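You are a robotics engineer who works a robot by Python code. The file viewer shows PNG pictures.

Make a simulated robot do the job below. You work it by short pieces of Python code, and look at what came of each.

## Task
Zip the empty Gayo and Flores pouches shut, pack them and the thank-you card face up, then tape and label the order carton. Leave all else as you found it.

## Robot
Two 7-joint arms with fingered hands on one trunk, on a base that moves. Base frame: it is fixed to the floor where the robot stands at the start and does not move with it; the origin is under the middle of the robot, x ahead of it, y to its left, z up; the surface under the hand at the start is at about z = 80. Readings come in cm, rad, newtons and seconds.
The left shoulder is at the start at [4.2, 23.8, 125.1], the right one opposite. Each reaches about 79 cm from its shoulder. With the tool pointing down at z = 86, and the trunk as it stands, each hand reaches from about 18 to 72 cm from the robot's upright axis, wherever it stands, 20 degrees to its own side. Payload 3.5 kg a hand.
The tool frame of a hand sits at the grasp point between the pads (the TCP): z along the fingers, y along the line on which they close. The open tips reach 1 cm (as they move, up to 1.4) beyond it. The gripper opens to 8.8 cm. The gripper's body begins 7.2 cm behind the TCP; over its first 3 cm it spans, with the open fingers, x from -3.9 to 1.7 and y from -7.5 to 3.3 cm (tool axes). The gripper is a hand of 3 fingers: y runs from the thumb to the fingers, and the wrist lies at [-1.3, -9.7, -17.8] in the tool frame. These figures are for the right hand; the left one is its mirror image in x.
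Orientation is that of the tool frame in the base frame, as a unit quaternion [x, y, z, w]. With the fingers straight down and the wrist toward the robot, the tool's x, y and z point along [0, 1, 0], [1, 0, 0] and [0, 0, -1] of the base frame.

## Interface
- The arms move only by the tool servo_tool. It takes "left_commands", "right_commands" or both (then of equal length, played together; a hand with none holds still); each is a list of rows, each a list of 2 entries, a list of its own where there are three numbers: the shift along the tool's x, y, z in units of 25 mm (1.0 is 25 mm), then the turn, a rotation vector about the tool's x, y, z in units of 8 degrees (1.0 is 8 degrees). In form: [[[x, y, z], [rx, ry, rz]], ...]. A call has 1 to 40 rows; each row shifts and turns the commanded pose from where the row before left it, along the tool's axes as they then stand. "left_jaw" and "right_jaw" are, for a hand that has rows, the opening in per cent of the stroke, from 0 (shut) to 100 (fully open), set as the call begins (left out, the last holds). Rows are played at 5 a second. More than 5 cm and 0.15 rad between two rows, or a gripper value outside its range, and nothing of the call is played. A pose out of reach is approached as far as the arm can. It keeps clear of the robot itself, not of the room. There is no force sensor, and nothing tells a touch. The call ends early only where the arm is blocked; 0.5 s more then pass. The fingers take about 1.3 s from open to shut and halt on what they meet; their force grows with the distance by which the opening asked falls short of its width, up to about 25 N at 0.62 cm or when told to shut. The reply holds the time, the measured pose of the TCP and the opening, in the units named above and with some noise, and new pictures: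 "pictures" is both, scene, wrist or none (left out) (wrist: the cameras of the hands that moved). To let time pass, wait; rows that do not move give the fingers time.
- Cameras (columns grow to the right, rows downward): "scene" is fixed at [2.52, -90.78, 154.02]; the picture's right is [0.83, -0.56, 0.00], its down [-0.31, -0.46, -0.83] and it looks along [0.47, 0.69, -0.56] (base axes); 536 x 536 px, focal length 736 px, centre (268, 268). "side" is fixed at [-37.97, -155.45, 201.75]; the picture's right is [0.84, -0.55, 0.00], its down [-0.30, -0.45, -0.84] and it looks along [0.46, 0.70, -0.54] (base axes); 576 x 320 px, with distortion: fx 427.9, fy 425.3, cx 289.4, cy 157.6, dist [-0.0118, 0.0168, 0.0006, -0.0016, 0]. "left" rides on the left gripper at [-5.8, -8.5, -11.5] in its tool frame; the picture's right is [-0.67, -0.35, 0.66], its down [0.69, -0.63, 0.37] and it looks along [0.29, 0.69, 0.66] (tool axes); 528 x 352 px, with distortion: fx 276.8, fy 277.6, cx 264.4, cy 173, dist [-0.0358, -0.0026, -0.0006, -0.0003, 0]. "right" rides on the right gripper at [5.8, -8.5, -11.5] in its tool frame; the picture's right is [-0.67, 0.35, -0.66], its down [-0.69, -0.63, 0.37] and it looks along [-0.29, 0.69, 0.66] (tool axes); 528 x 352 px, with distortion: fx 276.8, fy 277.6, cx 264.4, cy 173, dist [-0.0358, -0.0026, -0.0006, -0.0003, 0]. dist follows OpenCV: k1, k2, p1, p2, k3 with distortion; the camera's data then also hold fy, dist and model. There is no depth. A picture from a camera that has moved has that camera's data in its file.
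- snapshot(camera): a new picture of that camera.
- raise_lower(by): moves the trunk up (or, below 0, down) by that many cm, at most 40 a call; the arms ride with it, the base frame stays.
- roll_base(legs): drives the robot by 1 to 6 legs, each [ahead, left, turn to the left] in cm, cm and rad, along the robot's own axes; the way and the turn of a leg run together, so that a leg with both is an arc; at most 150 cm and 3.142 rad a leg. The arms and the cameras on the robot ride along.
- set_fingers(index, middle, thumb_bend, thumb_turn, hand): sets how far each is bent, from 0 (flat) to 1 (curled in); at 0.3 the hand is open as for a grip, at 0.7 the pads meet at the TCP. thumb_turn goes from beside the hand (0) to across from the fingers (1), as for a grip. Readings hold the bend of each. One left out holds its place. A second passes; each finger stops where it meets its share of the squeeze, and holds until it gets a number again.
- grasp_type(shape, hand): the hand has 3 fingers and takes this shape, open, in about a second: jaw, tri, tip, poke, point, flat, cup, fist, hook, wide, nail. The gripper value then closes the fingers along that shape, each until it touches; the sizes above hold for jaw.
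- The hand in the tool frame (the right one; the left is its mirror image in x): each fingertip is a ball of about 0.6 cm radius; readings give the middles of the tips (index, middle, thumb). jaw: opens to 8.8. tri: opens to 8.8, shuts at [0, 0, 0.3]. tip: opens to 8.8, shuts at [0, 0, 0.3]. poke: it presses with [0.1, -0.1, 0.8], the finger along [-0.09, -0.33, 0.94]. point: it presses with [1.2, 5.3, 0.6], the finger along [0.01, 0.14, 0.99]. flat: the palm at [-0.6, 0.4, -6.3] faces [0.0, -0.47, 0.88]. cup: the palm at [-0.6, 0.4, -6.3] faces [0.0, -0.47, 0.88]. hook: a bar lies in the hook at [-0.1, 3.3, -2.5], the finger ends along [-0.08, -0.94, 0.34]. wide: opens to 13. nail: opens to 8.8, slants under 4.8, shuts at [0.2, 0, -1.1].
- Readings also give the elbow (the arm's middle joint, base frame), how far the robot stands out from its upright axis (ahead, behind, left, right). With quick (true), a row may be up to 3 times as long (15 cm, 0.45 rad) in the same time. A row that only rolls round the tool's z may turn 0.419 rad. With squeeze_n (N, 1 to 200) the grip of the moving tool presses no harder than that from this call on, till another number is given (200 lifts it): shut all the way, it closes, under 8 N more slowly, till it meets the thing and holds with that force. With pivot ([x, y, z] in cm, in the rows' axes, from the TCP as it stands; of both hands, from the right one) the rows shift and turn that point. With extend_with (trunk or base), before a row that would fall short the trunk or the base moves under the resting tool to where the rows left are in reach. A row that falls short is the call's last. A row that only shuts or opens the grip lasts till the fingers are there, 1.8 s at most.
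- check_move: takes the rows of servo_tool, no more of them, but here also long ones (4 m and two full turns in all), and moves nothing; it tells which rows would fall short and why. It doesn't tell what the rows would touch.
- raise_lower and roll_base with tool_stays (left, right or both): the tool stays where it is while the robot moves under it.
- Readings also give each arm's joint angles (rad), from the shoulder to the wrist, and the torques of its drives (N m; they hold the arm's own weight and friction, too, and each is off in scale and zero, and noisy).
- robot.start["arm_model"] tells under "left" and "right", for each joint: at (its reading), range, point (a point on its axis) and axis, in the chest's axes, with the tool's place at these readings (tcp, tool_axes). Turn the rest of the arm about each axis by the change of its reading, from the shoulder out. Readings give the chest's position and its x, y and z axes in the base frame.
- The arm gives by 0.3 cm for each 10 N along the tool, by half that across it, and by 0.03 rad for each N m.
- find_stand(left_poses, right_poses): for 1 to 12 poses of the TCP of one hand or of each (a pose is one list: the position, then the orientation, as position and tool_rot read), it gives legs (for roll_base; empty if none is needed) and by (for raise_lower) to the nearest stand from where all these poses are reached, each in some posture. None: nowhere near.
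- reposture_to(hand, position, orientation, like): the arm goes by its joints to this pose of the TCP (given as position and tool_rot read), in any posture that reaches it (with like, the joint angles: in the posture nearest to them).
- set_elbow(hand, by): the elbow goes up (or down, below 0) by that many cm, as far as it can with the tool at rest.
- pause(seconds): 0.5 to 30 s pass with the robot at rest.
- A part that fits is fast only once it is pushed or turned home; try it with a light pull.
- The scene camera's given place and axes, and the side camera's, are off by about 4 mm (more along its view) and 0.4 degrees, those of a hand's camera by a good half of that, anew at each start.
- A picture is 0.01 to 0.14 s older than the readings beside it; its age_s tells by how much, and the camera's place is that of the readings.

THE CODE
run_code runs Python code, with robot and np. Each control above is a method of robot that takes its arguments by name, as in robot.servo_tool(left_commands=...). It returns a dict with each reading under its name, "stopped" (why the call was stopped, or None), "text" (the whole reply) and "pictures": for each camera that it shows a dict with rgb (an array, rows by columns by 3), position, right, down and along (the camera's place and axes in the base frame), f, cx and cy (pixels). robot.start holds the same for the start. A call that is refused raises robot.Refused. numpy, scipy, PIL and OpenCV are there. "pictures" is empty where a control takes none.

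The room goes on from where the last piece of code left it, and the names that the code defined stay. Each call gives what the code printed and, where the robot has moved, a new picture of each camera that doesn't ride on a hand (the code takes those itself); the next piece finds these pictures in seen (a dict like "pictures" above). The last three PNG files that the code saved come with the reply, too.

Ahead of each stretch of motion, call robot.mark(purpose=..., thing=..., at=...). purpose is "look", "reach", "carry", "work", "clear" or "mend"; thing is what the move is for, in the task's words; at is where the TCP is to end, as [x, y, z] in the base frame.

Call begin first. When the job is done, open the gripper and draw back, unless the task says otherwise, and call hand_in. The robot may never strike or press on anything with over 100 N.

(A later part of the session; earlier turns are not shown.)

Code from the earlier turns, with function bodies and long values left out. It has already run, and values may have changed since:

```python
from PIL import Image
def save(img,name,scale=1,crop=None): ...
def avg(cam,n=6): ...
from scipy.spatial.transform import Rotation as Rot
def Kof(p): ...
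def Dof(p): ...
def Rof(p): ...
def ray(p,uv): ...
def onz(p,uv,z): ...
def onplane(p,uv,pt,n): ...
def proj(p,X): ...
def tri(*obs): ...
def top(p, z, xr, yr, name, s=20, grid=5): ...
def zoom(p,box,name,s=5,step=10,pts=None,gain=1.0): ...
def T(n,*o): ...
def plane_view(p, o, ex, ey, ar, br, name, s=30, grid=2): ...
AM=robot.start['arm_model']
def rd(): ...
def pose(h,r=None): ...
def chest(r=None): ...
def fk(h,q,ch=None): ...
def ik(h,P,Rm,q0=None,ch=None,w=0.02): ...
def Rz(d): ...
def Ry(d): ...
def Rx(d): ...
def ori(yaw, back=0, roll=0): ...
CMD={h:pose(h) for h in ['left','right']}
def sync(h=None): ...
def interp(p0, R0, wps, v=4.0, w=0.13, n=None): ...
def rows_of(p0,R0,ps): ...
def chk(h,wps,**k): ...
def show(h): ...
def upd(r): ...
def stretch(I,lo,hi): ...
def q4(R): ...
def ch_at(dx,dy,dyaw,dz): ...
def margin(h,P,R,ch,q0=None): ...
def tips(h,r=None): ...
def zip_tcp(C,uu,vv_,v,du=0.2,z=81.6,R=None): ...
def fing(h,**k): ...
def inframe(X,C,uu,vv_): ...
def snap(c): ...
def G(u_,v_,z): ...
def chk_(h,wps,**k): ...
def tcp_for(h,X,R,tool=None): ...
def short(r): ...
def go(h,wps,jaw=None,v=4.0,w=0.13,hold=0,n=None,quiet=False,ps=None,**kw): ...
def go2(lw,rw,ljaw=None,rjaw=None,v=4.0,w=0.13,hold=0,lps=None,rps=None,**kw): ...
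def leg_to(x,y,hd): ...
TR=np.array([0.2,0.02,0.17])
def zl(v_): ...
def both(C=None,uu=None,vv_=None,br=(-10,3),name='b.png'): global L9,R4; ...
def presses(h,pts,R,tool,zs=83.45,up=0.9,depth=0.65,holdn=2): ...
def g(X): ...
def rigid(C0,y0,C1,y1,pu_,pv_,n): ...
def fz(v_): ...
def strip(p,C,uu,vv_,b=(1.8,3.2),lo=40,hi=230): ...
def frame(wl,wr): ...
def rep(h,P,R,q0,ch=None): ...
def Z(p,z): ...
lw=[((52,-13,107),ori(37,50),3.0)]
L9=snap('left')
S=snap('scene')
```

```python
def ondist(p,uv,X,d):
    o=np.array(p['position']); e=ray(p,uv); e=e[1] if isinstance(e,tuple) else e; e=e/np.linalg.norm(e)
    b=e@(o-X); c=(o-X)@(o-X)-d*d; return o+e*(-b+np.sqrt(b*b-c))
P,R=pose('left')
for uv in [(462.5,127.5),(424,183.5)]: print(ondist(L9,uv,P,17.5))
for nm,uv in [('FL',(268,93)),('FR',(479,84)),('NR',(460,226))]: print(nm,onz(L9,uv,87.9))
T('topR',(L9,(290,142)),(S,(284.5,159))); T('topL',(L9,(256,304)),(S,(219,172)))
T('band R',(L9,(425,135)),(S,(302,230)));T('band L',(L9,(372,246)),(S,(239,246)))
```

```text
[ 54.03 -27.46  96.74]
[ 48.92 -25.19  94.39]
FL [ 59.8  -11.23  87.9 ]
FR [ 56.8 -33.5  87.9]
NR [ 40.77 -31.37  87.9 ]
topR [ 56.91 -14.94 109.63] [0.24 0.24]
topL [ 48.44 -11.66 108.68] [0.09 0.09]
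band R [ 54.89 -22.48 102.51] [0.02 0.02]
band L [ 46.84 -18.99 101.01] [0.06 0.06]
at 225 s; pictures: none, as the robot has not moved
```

```python
cC=np.array([50.3,-21.3,0.]); cyaw=-7.7
cu=Rz(cyaw)@np.array([1.,0,0]); cv=Rz(cyaw)@np.array([0,1.,0])
def Cc(u,v,z): return cC+cu*u+cv*v+np.array([0,0,z])
def cc(X): X=np.array(X,float); return np.stack([(X-cC)@cu,(X-cC)@cv,X[...,2]],-1)
RP=ori(41,52)
lw=[(Cc(0,3.6,98),RP,3.5),(Cc(0,3.6,93.3),RP,2.0),(Cc(0,5.2,89.6),RP,1.3)]
robot.mark(purpose='carry',thing='Flores pouch',at=lw[-1][0].tolist())
r=go('left',lw)
Lb=snap('left')
if not r['stopped'] and not short(r):
    robot.mark(purpose='clear',thing='Flores pouch',at=lw[-1][0].tolist())
    r=go('left',[(lw[-1][0],RP)],jaw=28,hold=2)
L9=snap('left'); S=snap('scene')
J=Image.new('RGB',(1056,1408)); J.paste(Image.fromarray(Lb['rgb']).resize((1056,704),Image.LANCZOS),(0,0)); J.paste(Image.fromarray(L9['rgb']).resize((1056,704),Image.LANCZOS),(0,704)); J.save('l.png')
```

```text
left t 227.2 pos [ 50.97 -16.06  89.49] err [-0.03  0.09 -0.11] rot err deg [ 0.24  0.29 -0.09] w 0.0 bend [0.72, 0.72, 0.7, 1.0] tips [[-0.47, -0.14, 0.21], [0.92, -0.09, 0.12], [0.01, -0.69, 0.32]] 
  q [1.571, 0.38, -1.553, 1.384, 2.185, -1.361, 2.396] tq [13.89, 3.78, 4.9, -0.29, 0.03, 0.18, 0.07] elbow [48.17, 16.47, 116.51] stopped None
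left t 229.0 pos [ 50.97 -16.09  89.51] err [-0.03  0.06 -0.09] rot err deg [ 0.31  0.32 -0.3 ] w 2.87 bend [0.56, 0.6, 0.57, 1.0] tips [[-0.54, 2.07, 0.41], [0.9, 1.78, 0.3], [0.0, -1.98, 0.21]] 
  q [1.573, 0.38, -1.553, 1.384, 2.185, -1.361, 2.396] tq [13.63, 4.25, 4.94, -0.21, 0.01, 0.14, 0.0] elbow [48.17, 16.47, 116.51] stopped None
at 229 s; pictures: scene, side, l.png
```

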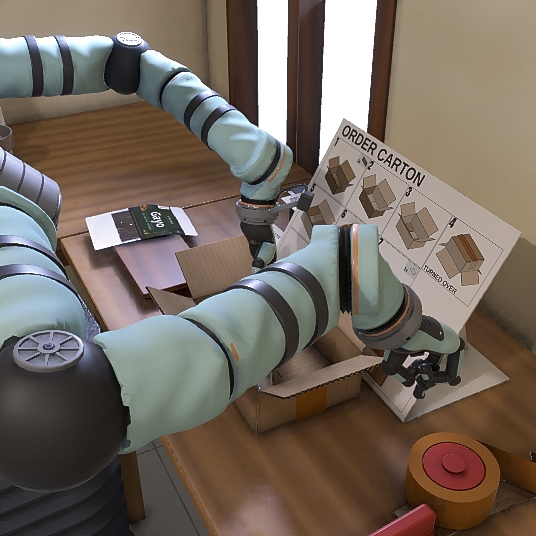

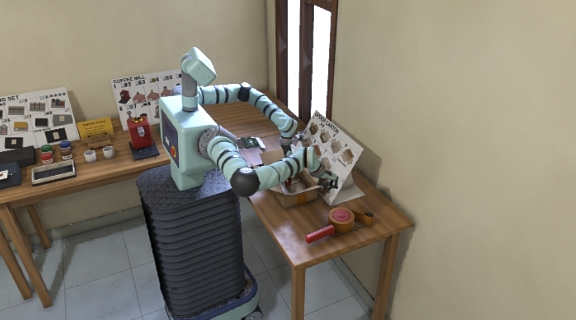

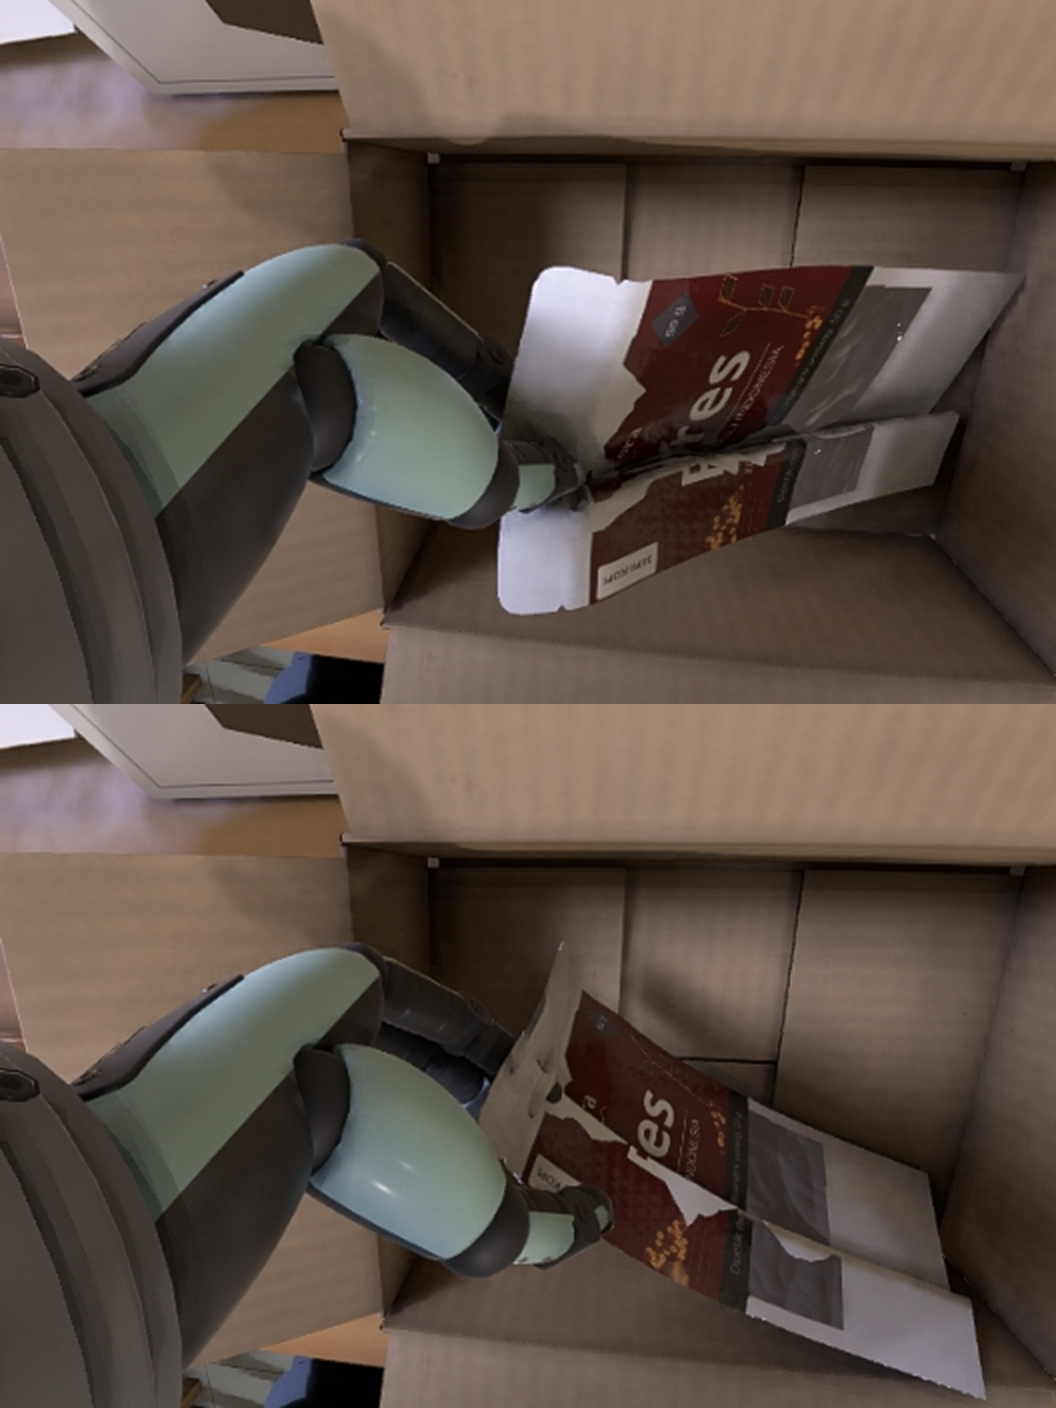

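```python
L9=avg('left',3)
zoom(L9,(200,90,510,352),'l.png',s=4,step=20,gain=1.4,pts=tips('left'))
print(tips('left'), cc(tips('left')))
```

```text
[[ 52.03 -15.87  87.62]
 [ 51.03 -14.84  87.93]
 [ 49.93 -17.    90.94]] [[ 0.99  5.61 87.62]
 [-0.15  6.5  87.93]
 [-0.94  4.21 90.94]]
at 229 s; pictures: l.png
```

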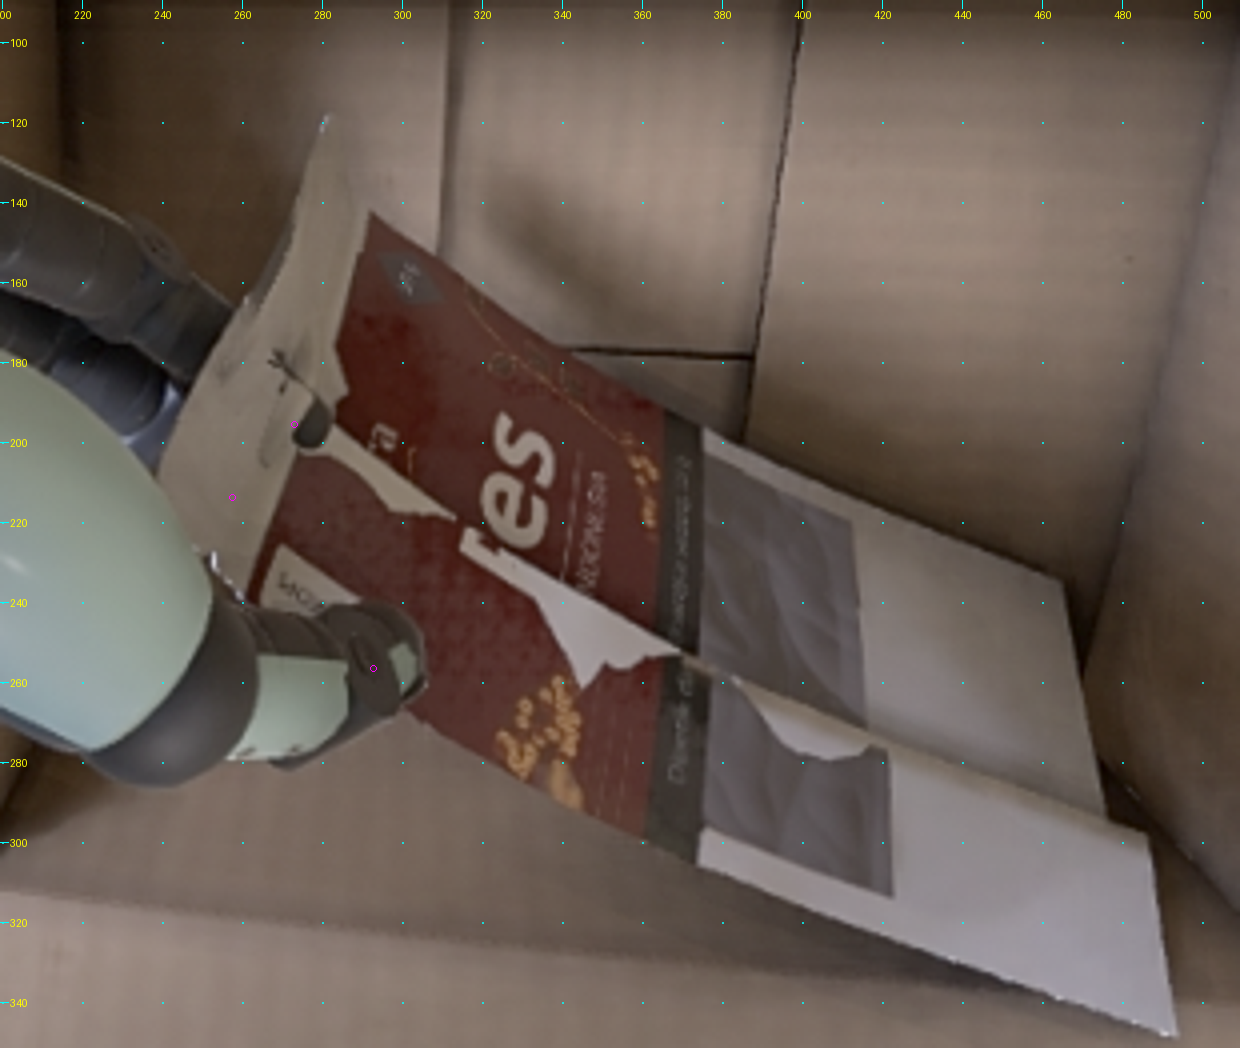

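```python
robot.mark(purpose='mend',thing='Flores pouch caught on the index finger',at=pose('left')[0].tolist())
fing('left',index=0.36,middle=0.63)
L9=snap('left')
zoom(L9,(180,50,528,352),'l.png',s=4,step=20,gain=1.4,pts=tips('left'))
print(cc(tips('left')))
```

```text
left t 230.7 bend [0.53, 0.61, 0.57, 1.0] w 2.94 tips [[-0.54, 2.55, 0.28], [0.93, 1.52, 0.26], [-0.01, -1.9, 0.19]] None
[[ 1.25  5.91 87.32]
 [-0.25  6.42 88.16]
 [-0.89  4.25 90.89]]
at 231 s; pictures: scene, side, l.png
```

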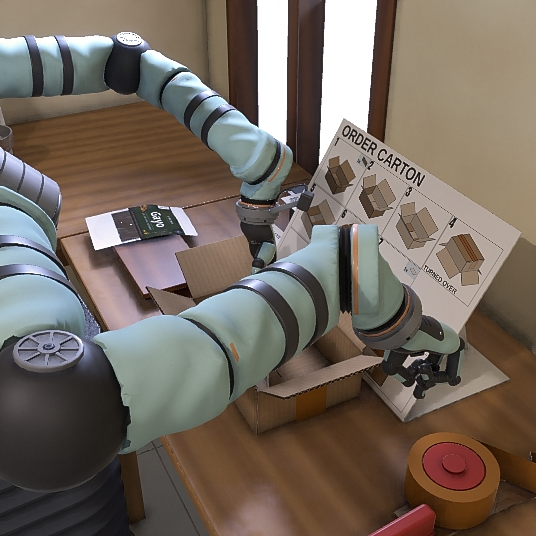

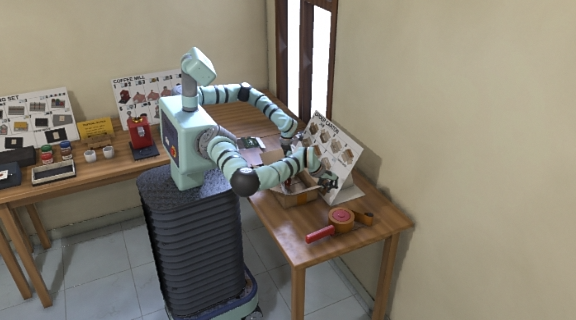

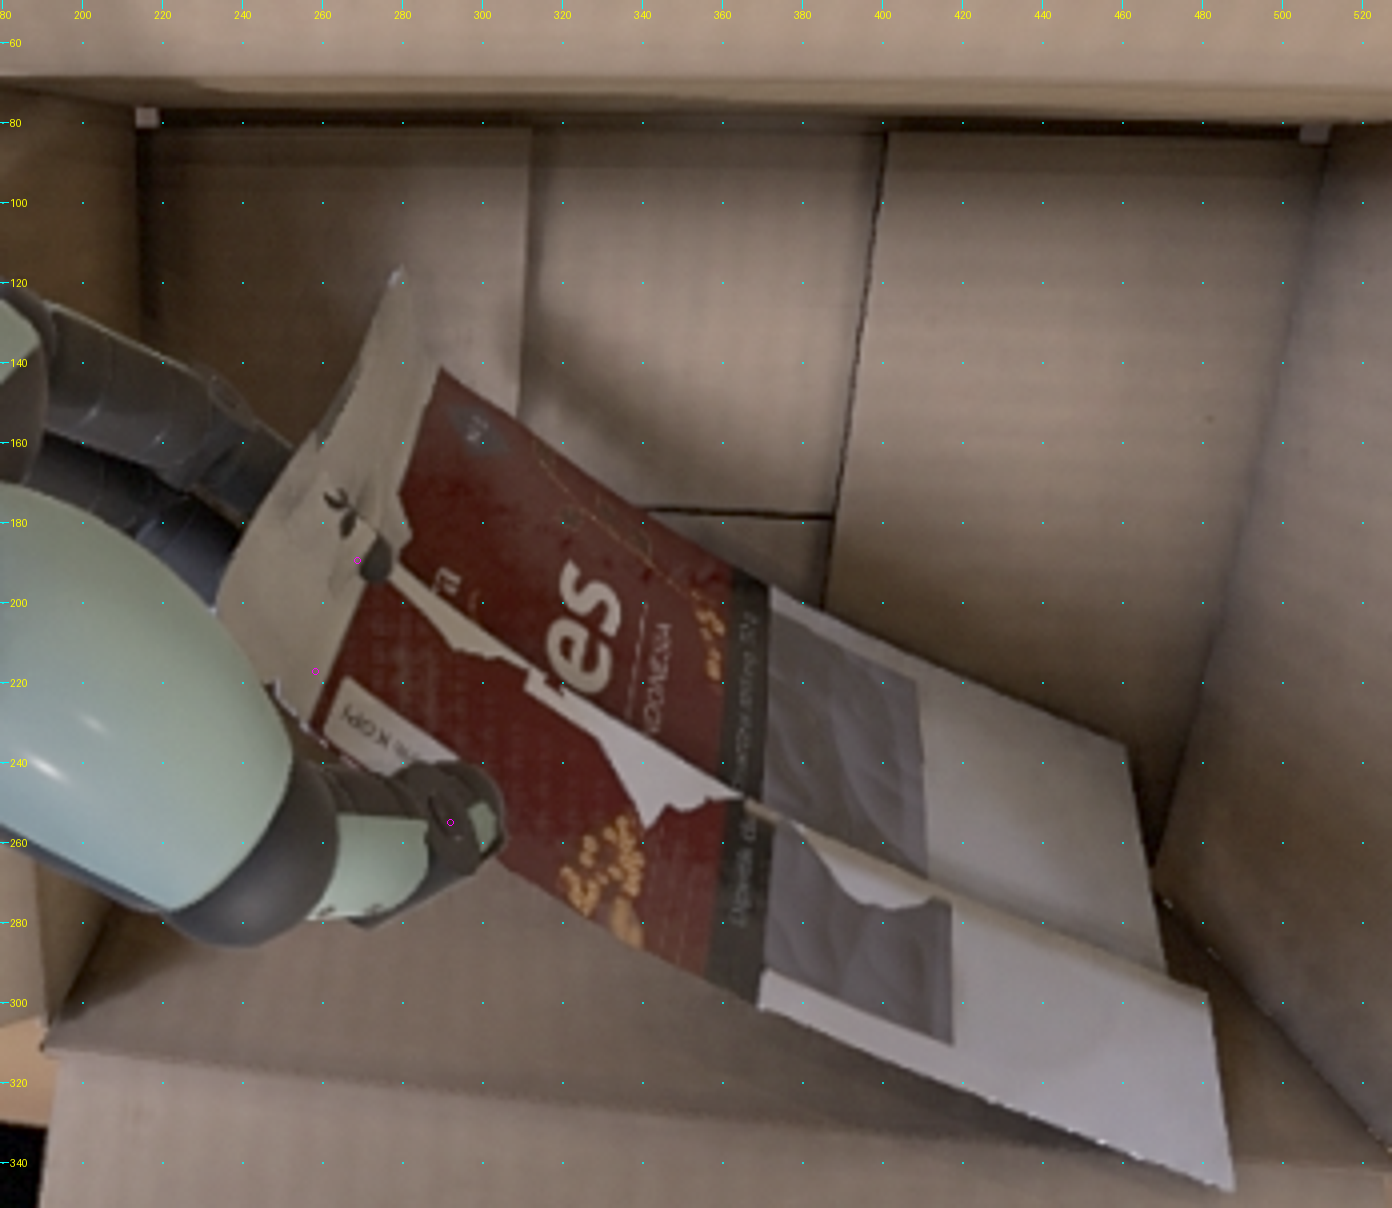

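```python
q=np.array(rd()['right_joint angles'])
for yaw in [20,45,70]:
  for q0 in [q,np.array([0.7,0.85,0.2,2.3,1.9,-2.4,1.7]),np.array([0.96,0.4,-0.48,1.67,1.15,-2.14,1.49]),np.array([1.0,1.2,-1.2,2.2,1.0,-1.4,1.7])]:
    qq,t=rep('right',Cc(-3,-3,100),ori(yaw,-10),q0); print(yaw,t)
    qq,t=rep('right',Cc(-3,-3,81.5),ori(yaw,-10),qq); print('   ',t)
print(np.round(fk('left',rd()['left_joint angles'])[2],1))
print(AM['right']['at'],AM['right']['range'])
P,R=pose('left'); tp=tips('left')[0]
for nm,uv,d in [('botR',(461,235.5),18.0),('botL',(488,346),17.6),('bot pleat',(481,298),17),('band R',(372,196),10.3),('band L',(369.5,301),9.6),('band mid',(370,252),8.8)]:
    print(nm,cc(ondist(L9,uv,tp,d)))
```

```text
20 e 2.3 q [ 2.34  1.25 -2.55  2.49  0.47 -0.7   2.16] marg 0.02 elbow [ 31. -48. 137.] wrist [ 38. -30. 116.]
    e 0.0 q [ 1.54  0.98 -2.34  2.26  0.04 -1.19  2.54] marg 0.23 elbow [ 39. -47. 120.] wrist [ 35. -29.  97.]
20 e 1.9 q [ 0.4   0.29 -0.    2.49  1.52 -2.5   1.12] marg 0.02 elbow [ 25. -37.  91.] wrist [ 38. -30. 116.]
    e 0.0 q [-0.09  0.37 -0.26  2.24  0.67 -1.31  0.39] marg 0.27 elbow [  9. -39.  90.] wrist [ 35. -29.  97.]
20 e 1.9 q [ 0.4   0.29 -0.    2.49  1.52 -2.5   1.12] marg 0.02 elbow [ 25. -37.  91.] wrist [ 38. -30. 116.]
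    e 0.0 q [-0.09  0.37 -0.26  2.24  0.67 -1.31  0.39] marg 0.27 elbow [  9. -39.  90.] wrist [ 35. -29.  97.]
20 e 1.9 q [ 0.4   0.29 -0.    2.49  1.52 -2.49  1.12] marg 0.02 elbow [ 25. -37.  91.] wrist [ 38. -30. 116.]
    e 0.0 q [-0.09  0.37 -0.26  2.24  0.67 -1.31  0.39] marg 0.27 elbow [  9. -39.  90.] wrist [ 35. -29.  97.]
45 e 0.0 q [ 1.98  1.57 -2.16  2.47  0.83 -0.4   1.08] marg 0.05 elbow [ 26. -54. 130.] wrist [ 39. -34. 116.]
    e 0.0 q [ 1.04  1.28 -1.68  2.16  0.09 -0.45  1.4 ] marg 0.35 elbow [ 29. -55. 114.] wrist [ 39. -34.  97.]
45 e 0.0 q [ 0.38  0.3   0.14  2.44  1.84 -2.42  0.73] marg 0.08 elbow [ 24. -38.  91.] wrist [ 39. -34. 116.]
    e 0.0 q [-0.02  0.06  0.08  2.13  1.22 -1.74 -0.26] marg 0.39 elbow [ 12. -30.  88.] wrist [ 39. -34.  97.]
45 e 0.0 q [ 0.36  0.54  0.04  2.43  1.72 -2.07  0.66] marg 0.08 elbow [ 23. -44.  94.] wrist [ 39. -34. 116.]
    e 0.0 q [-0.03  0.3  -0.07  2.13  1.22 -1.52 -0.16] marg 0.39 elbow [ 12. -37.  89.] wrist [ 39. -34.  97.]
45 e 0.0 q [ 1.06  1.59 -1.09  2.47  1.28 -0.69  0.73] marg 0.04 elbow [ 24. -57. 122.] wrist [ 39. -34. 116.]
    e 0.0 q [ 0.56  1.22 -1.09  2.16  0.68 -0.56  0.68] marg 0.36 elbow [ 23. -55. 108.] wrist [ 39. -34.  97.]
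70 e 0.0 q [ 1.64  1.57 -1.76  2.27  2.26 -0.48 -0.59] marg 0.24 elbow [ 26. -55. 127.] wrist [ 44. -36. 116.]
    e 0.0 q [ 1.13  1.26 -1.71  1.99  2.08 -0.19 -0.93] marg 0.53 elbow [ 31. -54. 116.] wrist [ 44. -36.  97.]
70 e 0.0 q [ 0.48  0.29  0.22  2.24  2.35 -2.69  0.63] marg 0.17 elbow [ 27. -37.  92.] wrist [ 44. -36. 116.]
    e 0.0 q [ 0.21 -0.18  0.4   1.96  1.65 -2.51 -0.36] marg 0.22 elbow [ 19. -24.  89.] wrist [ 44. -36.  97.]
70 e 0.0 q [ 0.45  0.5   0.1   2.23  2.14 -2.26  0.37] marg 0.28 elbow [ 26. -43.  94.] wrist [ 44. -36. 116.]
    e 0.0 q [ 0.13  0.15  0.12  1.95  1.64 -2.06 -0.4 ] marg 0.55 elbow [ 17. -33.  88.] wrist [ 44. -36.  97.]
70 e 0.0 q [ 0.51  1.15 -0.3   2.24  2.   -1.31 -0.01] marg 0.27 elbow [ 24. -55. 108.] wrist [ 44. -36. 116.]
    e 0.0 q [ 0.24  0.86 -0.46  1.96  1.68 -1.14 -0.47] marg 0.55 elbow [ 19. -50.  98.] wrist [ 44. -36.  97.]
[[ 15.8  12.7 118.1]
 [ 18.4  18.7 119.9]
 [ 27.4  18.8 119.2]
 [ 48.4  16.2 116.8]
 [ 52.8   8.2 114. ]
 [ 56.1 -10.1 108.3]
 [ 55.  -11.  103. ]]
[0.3077, -0.12252, 0.08186, 2.31151, 0.79447, -2.42601, 0.8395] [[-1.15192, 2.96706], [-0.40143, 2.56563], [-2.56563, 2.56563], [0.03491, 2.51327], [-2.86234, 2.86234], [-2.86234, 2.86234], [-3.00197, 3.00197]]
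botR [-4.32 -9.85 80.65]
botL [-8.43 -8.77 88.06]
bot pleat [-6.52 -9.12 85.74]
band R [-1.06 -1.94 81.07]
band L [-5.59 -0.77 88.08]
band mid [-3.66 -1.14 85.42]
at 231 s; pictures: none, as the robot has not moved
```

```python
RPIN=ori(75,8); Ppre=Cc(-3.5,-7,99)
qt,t=rep('right',Ppre,RPIN,np.array([0.51,1.15,-0.3,2.24,2.0,-1.31,0])); print(t)
for s in np.linspace(0,1,7):
    p,R_,pts=fk('right',q*(1-s)+qt*s); print(np.round(p,1),'z',np.round(R_[:,2],2),'elbow',np.round(pts[3]),'wrist',np.round(pts[5]))
print(chk_('right',[((46,-40,103),ori(25,4)),(Ppre,RPIN),(Cc(-3.5,-5.5,81.3),RPIN)]))
```

```text
e 0.0 q [ 0.71  1.24 -0.48  2.21  2.11 -1.58  0.08] marg 0.30 elbow [ 26. -56. 112.] wrist [ 45. -35. 118.]
[ 46.9 -53.  101.3] z [ 0.  0. -1.] elbow [ 10. -57. 123.] wrist [ 37. -51. 119.]
[ 47.6 -52.8 104. ] z [-0.1  -0.21 -0.97] elbow [ 12. -57. 127.] wrist [ 40. -49. 122.]
[ 49.1 -49.1 104.6] z [-0.15 -0.36 -0.92] elbow [ 17. -57. 129.] wrist [ 42. -45. 123.]
[ 50.  -43.4 103.1] z [-0.14 -0.44 -0.89] elbow [ 22. -57. 128.] wrist [ 45. -40. 122.]
[ 49.5 -36.9 100.9] z [-0.1  -0.43 -0.9 ] elbow [ 25. -56. 124.] wrist [ 46. -36. 121.]
[ 47.9 -31.3  99.3] z [-0.07 -0.32 -0.95] elbow [ 27. -56. 119.] wrist [ 46. -34. 119.]
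[ 45.9 -27.8  99. ] z [-0.04 -0.13 -0.99] elbow [ 26. -56. 112.] wrist [ 45. -35. 118.]
every row is in reach
at 233 s; pictures: scene, side
```

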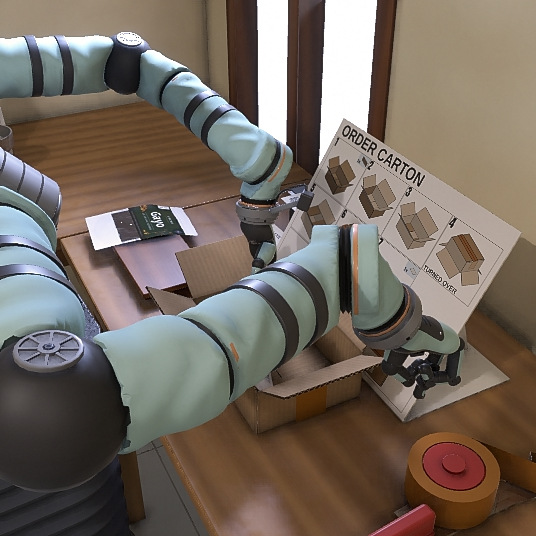

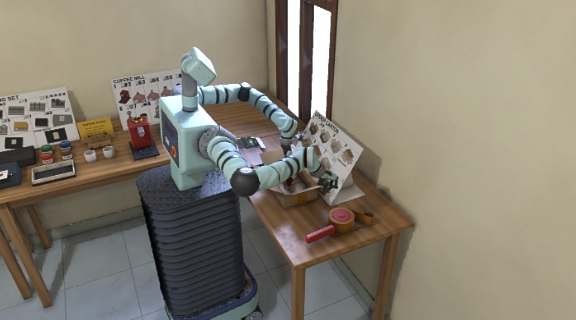

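```python
def quat(R): return Rot.from_matrix(R).as_quat().tolist()
robot.mark(purpose='mend',thing='Flores pouch caught on the left index finger',at=Ppre.tolist())
r=upd(robot.reposture_to(hand='right',position=Ppre.tolist(),orientation=quat(RPIN),like=qt.tolist())); sync('right'); show('right'); show('left')
L9=snap('left'); R4=snap('right')
def two(name='l.png',gain=1.3):
    J=Image.new('RGB',(1056,1408)); J.paste(zoom(L9,(0,0,528,352),None,s=2,step=40,gain=gain),(0,0)); J.paste(zoom(R4,(0,0,528,352),None,s=2,step=40,gain=gain),(0,704)); J.save(name)
two()
```

```text
right t 236.1 pos [ 45.83 -27.77  98.92] err [0. 0. 0.] rot err deg [0. 0. 0.] w 0.01 bend [0.71, 0.93, 1.0, 1.0] tips [[0.19, -0.11, 0.22], [-0.73, -0.27, -3.89], [0.49, -0.3, -3.48]] 
  q [0.719, 1.276, -0.492, 2.222, 2.115, -1.546, 0.07] tq [7.22, 4.93, 7.29, 1.4, 0.09, 0.2, 0.03] elbow [25.81, -55.77, 113.16] stopped None
left t 236.1 pos [ 50.98 -16.08  89.52] err [-0.02  0.07 -0.08] rot err deg [ 0.22  0.36 -0.27] w 4.1 bend [0.42, 0.63, 0.57, 1.0] tips [[-0.56, 3.66, 0.28], [0.87, 1.36, 0.32], [-0.01, -1.9, 0.19]] 
  q [1.573, 0.382, -1.552, 1.388, 2.183, -1.363, 2.4] tq [13.4, 3.7, 5.3, -0.35, 0.08, 0.11, -0.02] elbow [48.17, 16.47, 116.51] stopped None
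at 236 s; pictures: scene, side, l.png
```

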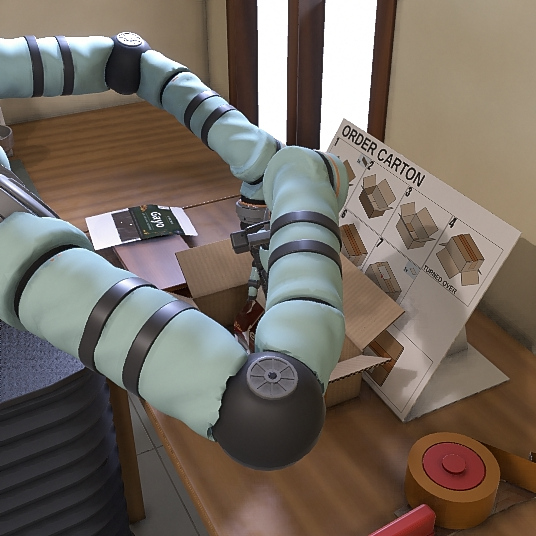

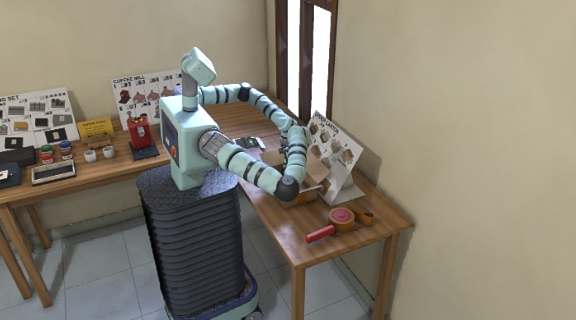

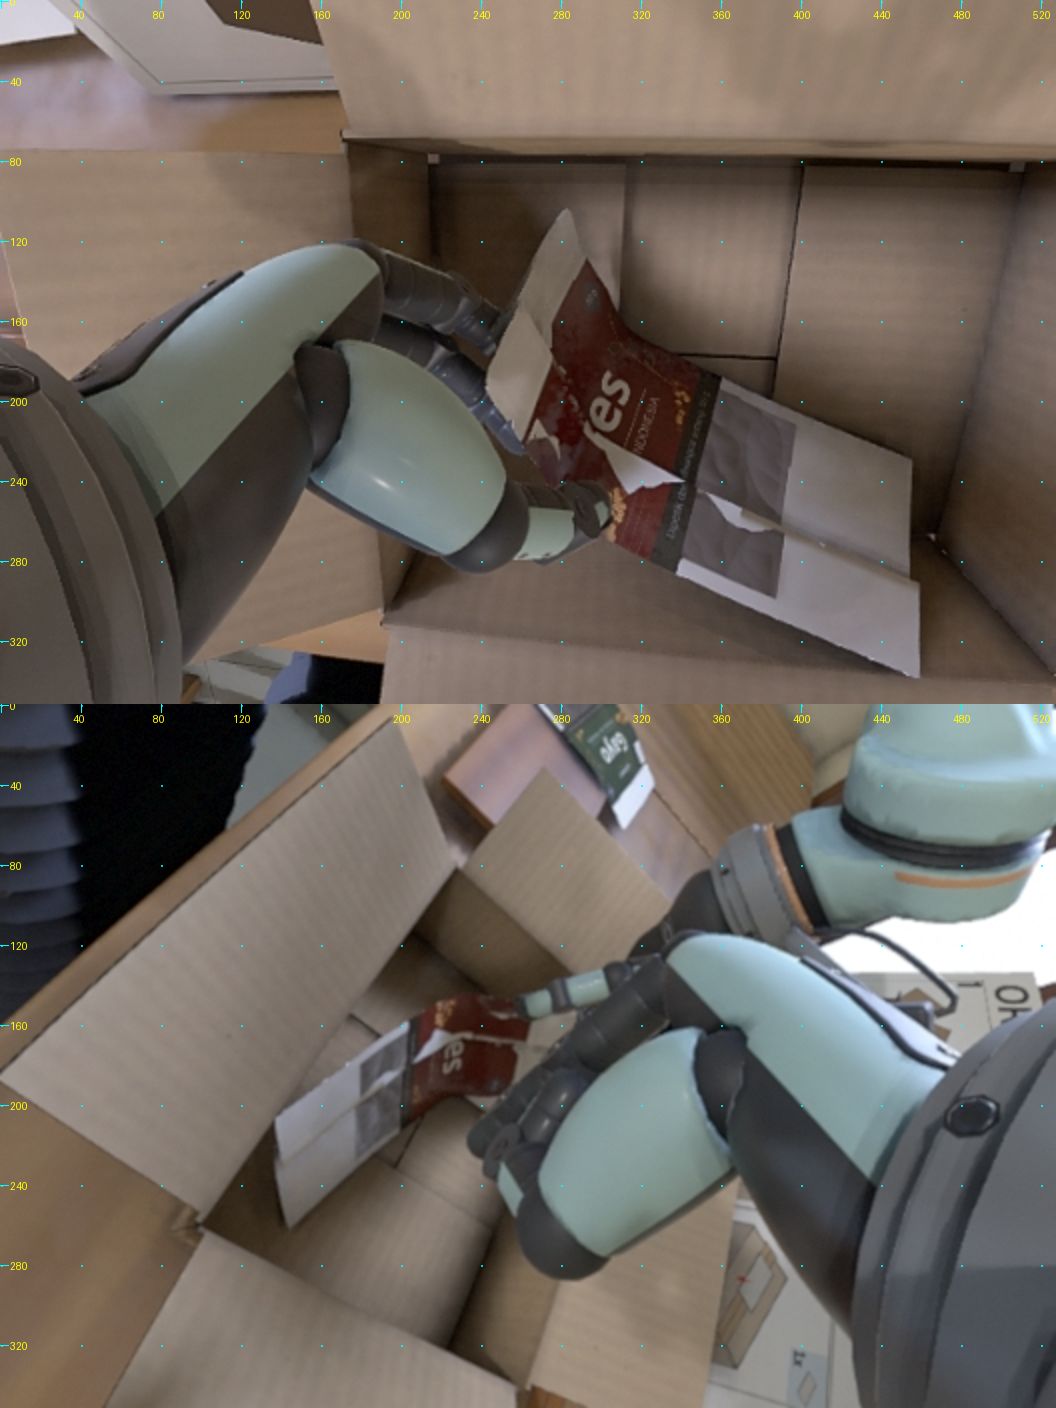

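```python
def TC(n,a,b):
    X=tri((L9,a),(R4,b)); X=X[0] if isinstance(X,tuple) else X
    print(n,np.round(cc(X),2)); return X
for n,a,b in [('botR',(455,229),(144,262)),('botL',(458.5,337),(137,208.5)),('bot pleat',(458,291),(139,228)),('band R',(360,189),(204,207.5)),('band L',(338,286),(202,157.5))]:
    try: TC(n,a,b)
    except Exception as e: print(e); T(n,(L9,a),(R4,b))
J=Image.new('RGB',(1500,800)); J.paste(zoom(L9,(220,90,370,250),None,s=5,gain=1.5,pts=tips('left')),(0,0)); J.paste(zoom(R4,(130,120,280,280),None,s=5,gain=1.5,pts=tips('left')),(750,0)); J.save('b.png')
print(cc(tips('left')))
```

```text
botR [-3.69 -8.88 81.04]
botL [-7.96 -6.67 88.07]
bot pleat [-6.49 -7.41 85.49]
band R [-0.85 -0.62 81.04]
band L [-5.6   1.25 87.11]
[[ 1.72  6.42 86.46]
 [-0.3   6.28 88.26]
 [-0.88  4.27 90.9 ]]
at 236 s; pictures: b.png
```

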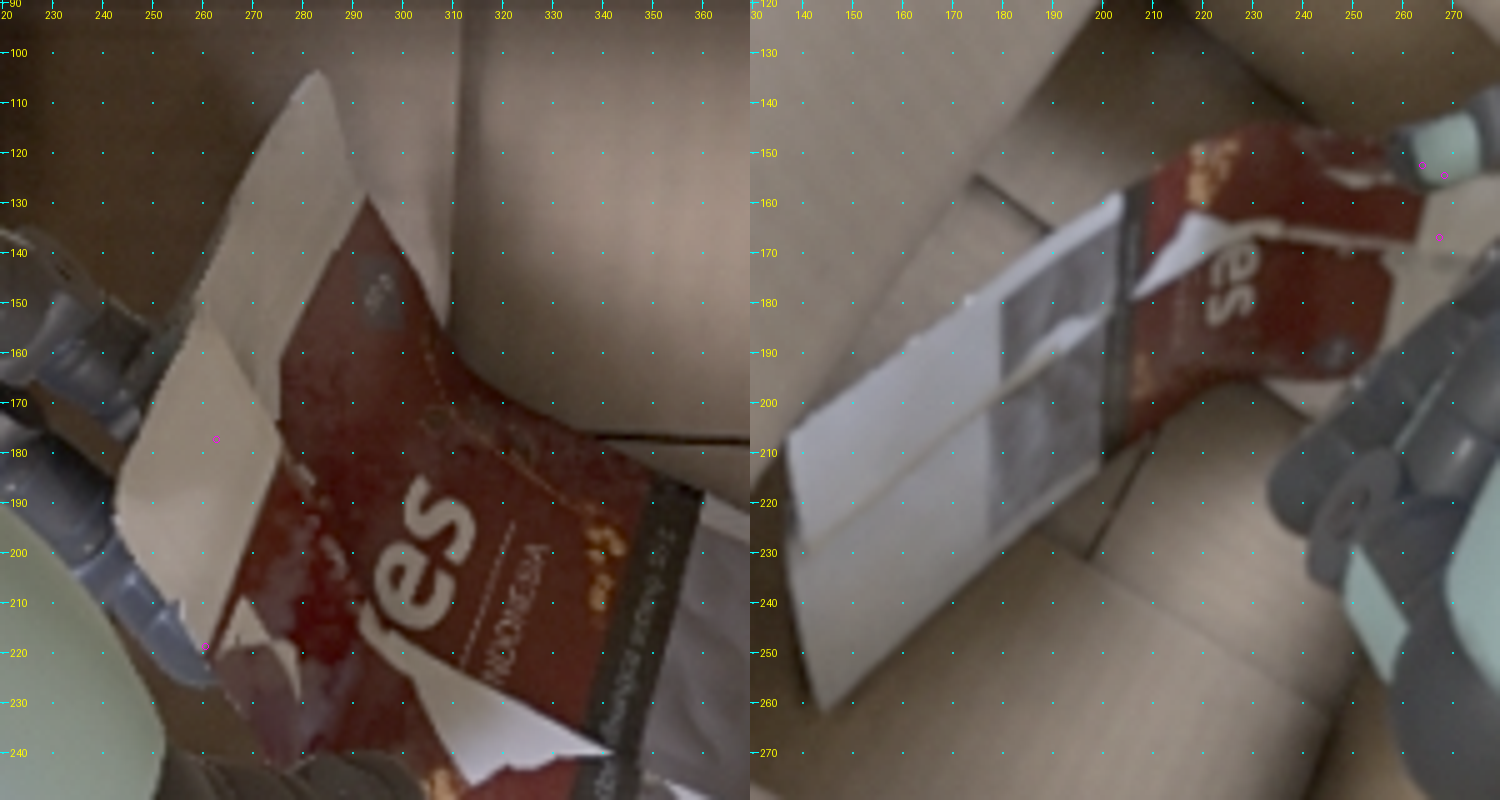

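```python
print(TR)
rw=[(tcp_for('right',Cc(-4.9,-5,88.0),RPIN,TR),RPIN,3.0),(tcp_for('right',Cc(-4.6,-5,85.0),RPIN,TR),RPIN,1.5),(tcp_for('right',Cc(-2.6,-5,82.3),RPIN,TR),RPIN,1.0),(tcp_for('right',Cc(-2.0,-5,81.25),RPIN,TR),RPIN,0.6)]
print(chk_('right',rw))
robot.mark(purpose='mend',thing='Flores pouch (pin it on the carton floor)',at=rw[-1][0].tolist())
r=go('right',rw); print(cc(tips('right')[0]))
L9=snap('left'); R4=snap('right'); two()
```

```text
[0.2  0.02 0.17]
every row is in reach
right t 239.8 pos [ 47.97 -26.05  81.52] err [ 0.13 -0.02  0.1 ] rot err deg [-0.08  0.12  0.02] w 0.01 bend [0.71, 0.93, 1.0, 1.0] tips [[0.19, -0.11, 0.22], [-0.73, -0.27, -3.89], [0.49, -0.3, -3.48]] 
  q [0.478, 0.927, -0.641, 1.944, 1.635, -1.4, -0.209] tq [6.17, 4.04, 6.08, 3.44, -0.03, 0.09, 0.02] elbow [24.45, -50.79, 101.43] stopped None
[-1.88 -5.13 81.32]
at 240 s; pictures: scene, side, l.png
```

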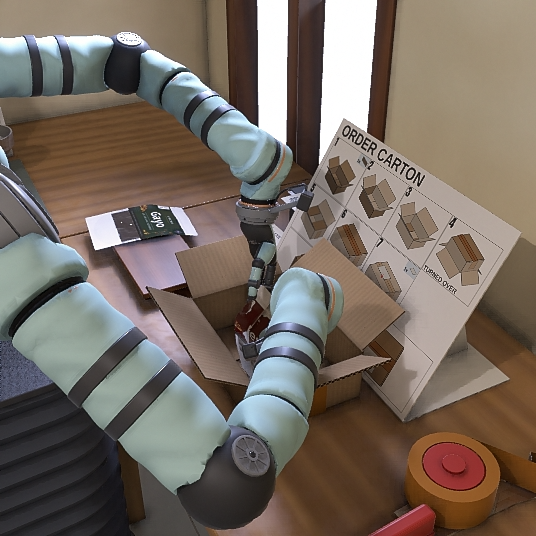

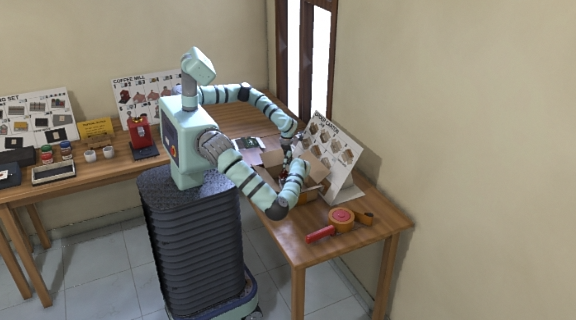

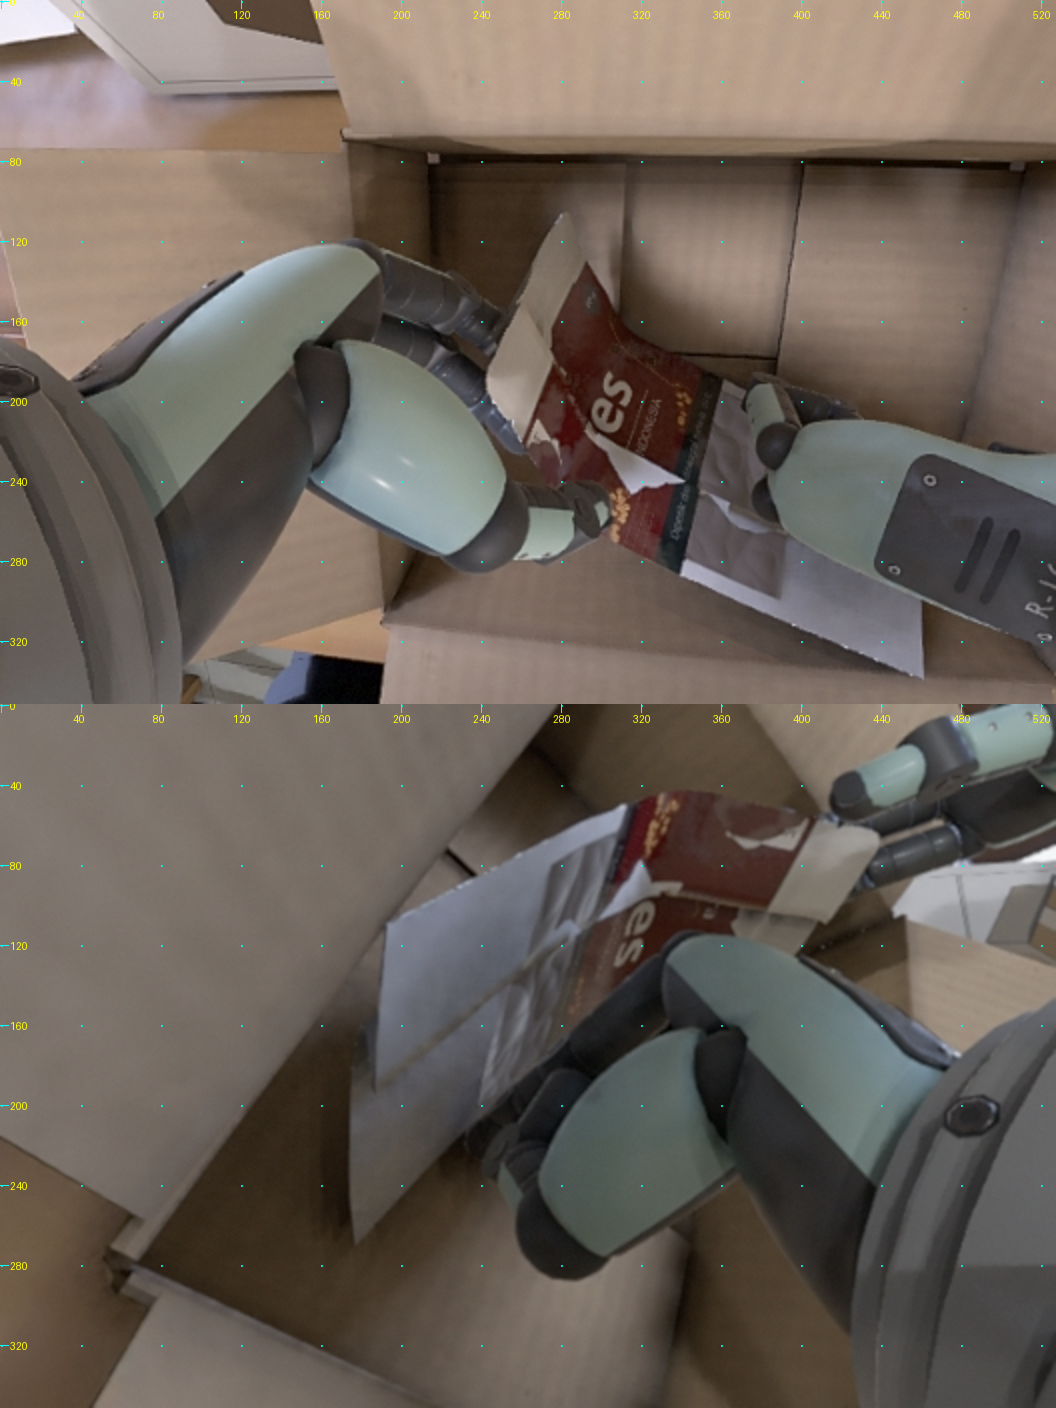

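```python
print(rd()['left_bend'], cc(tips('left')))
P,R=CMD['left']
tgt=P+cv*2.2+cu*0.6+np.array([0,0,2.0])
robot.mark(purpose='mend',thing='Flores pouch (draw the left index out)',at=tgt.tolist())
r=go('left',[(tgt,R,1.0)],squeeze_n=20)
L9=snap('left'); R4=snap('right'); two(); print(cc(tips('left')))
```

```text
[0.42, 0.63, 0.57, 1.0] [[ 1.7   6.43 86.46]
 [-0.32  6.28 88.26]
 [-0.9   4.26 90.9 ]]
left t 241.3 pos [ 51.92 -14.21  91.42] err [ 0.03 -0.16 -0.18] rot err deg [ 0.24  0.41 -0.41] w 4.76 bend [0.36, 0.63, 0.57, 1.0] tips [[-0.48, 4.33, 0.42], [0.87, 1.36, 0.32], [-0.01, -1.9, 0.19]] 
  q [1.59, 0.456, -1.539, 1.436, 2.22, -1.393, 2.389] tq [14.31, 4.55, 5.21, 0.1, 0.1, 0.06, 0.07] elbow [48.62, 18.7, 118.16] stopped None
[[ 2.54  8.68 87.74]
 [ 0.39  8.26 90.16]
 [-0.2   6.25 92.8 ]]
at 242 s; pictures: scene, side, l.png
```

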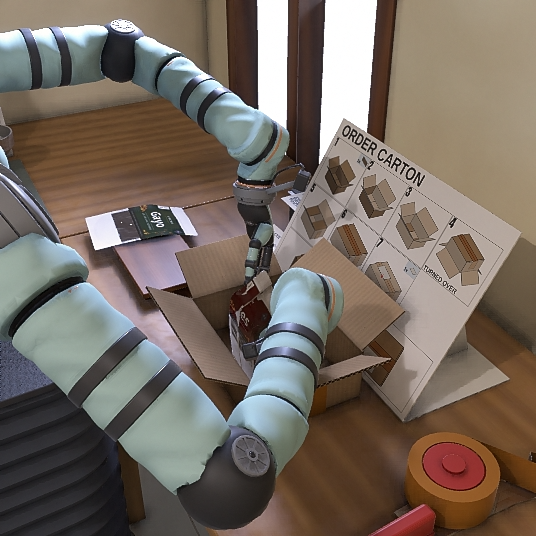

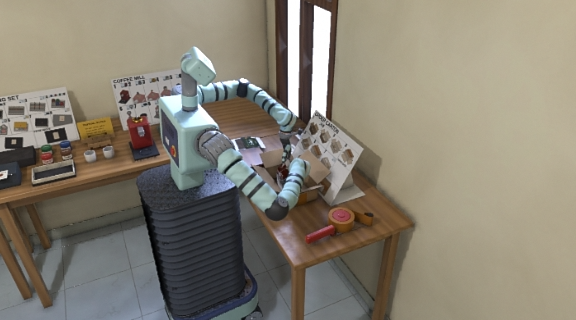

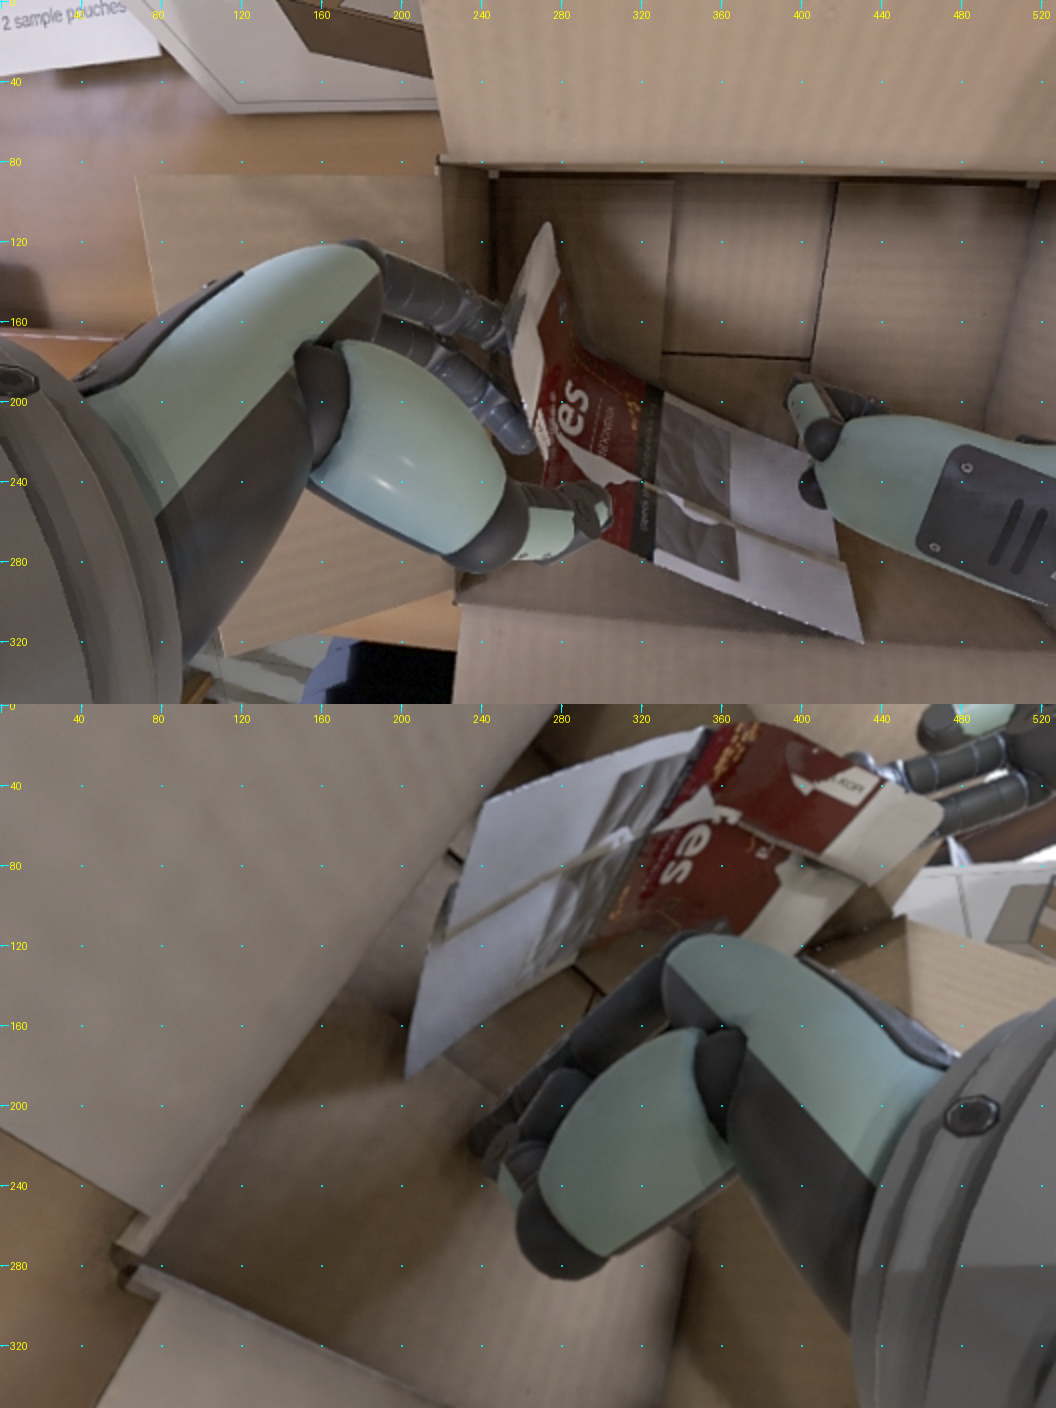

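```python
J=Image.new('RGB',(1500,1100)); J.paste(zoom(L9,(240,100,440,330),None,s=4,gain=1.5,pts=tips('left'),step=20),(0,0)); J.paste(zoom(R4,(190,0,480,200),None,s=3,gain=1.5,pts=tips('left'),step=20).resize((700,483)),(800,0)); J.save('b.png')
bL=TC('botL',(430,320.5),(243,48)); bP=TC('botP',(422,282),(215,122)); nL=TC('bandL',(326,281),(349,12.5)); nR=TC('bandR',(331,196),(288,127))
bR=ondist(R4,(202.5,187),bP,4.6); print(cc(bR), cc(onz(R4,(202.5,187),81.0)))
nP=TC('band pleat',(323,241),(322,65))
```

```text
botL [-8.01 -3.64 88.16]
botP [-7.01 -4.11 85.01]
bandL [-5.13  3.99 88.48]
bandR [-1.75  3.24 80.68]
[-5.06 -4.75 80.89] [-5.09 -4.8  81.  ]
band pleat [-3.74  4.11 85.43]
at 242 s; pictures: b.png
```

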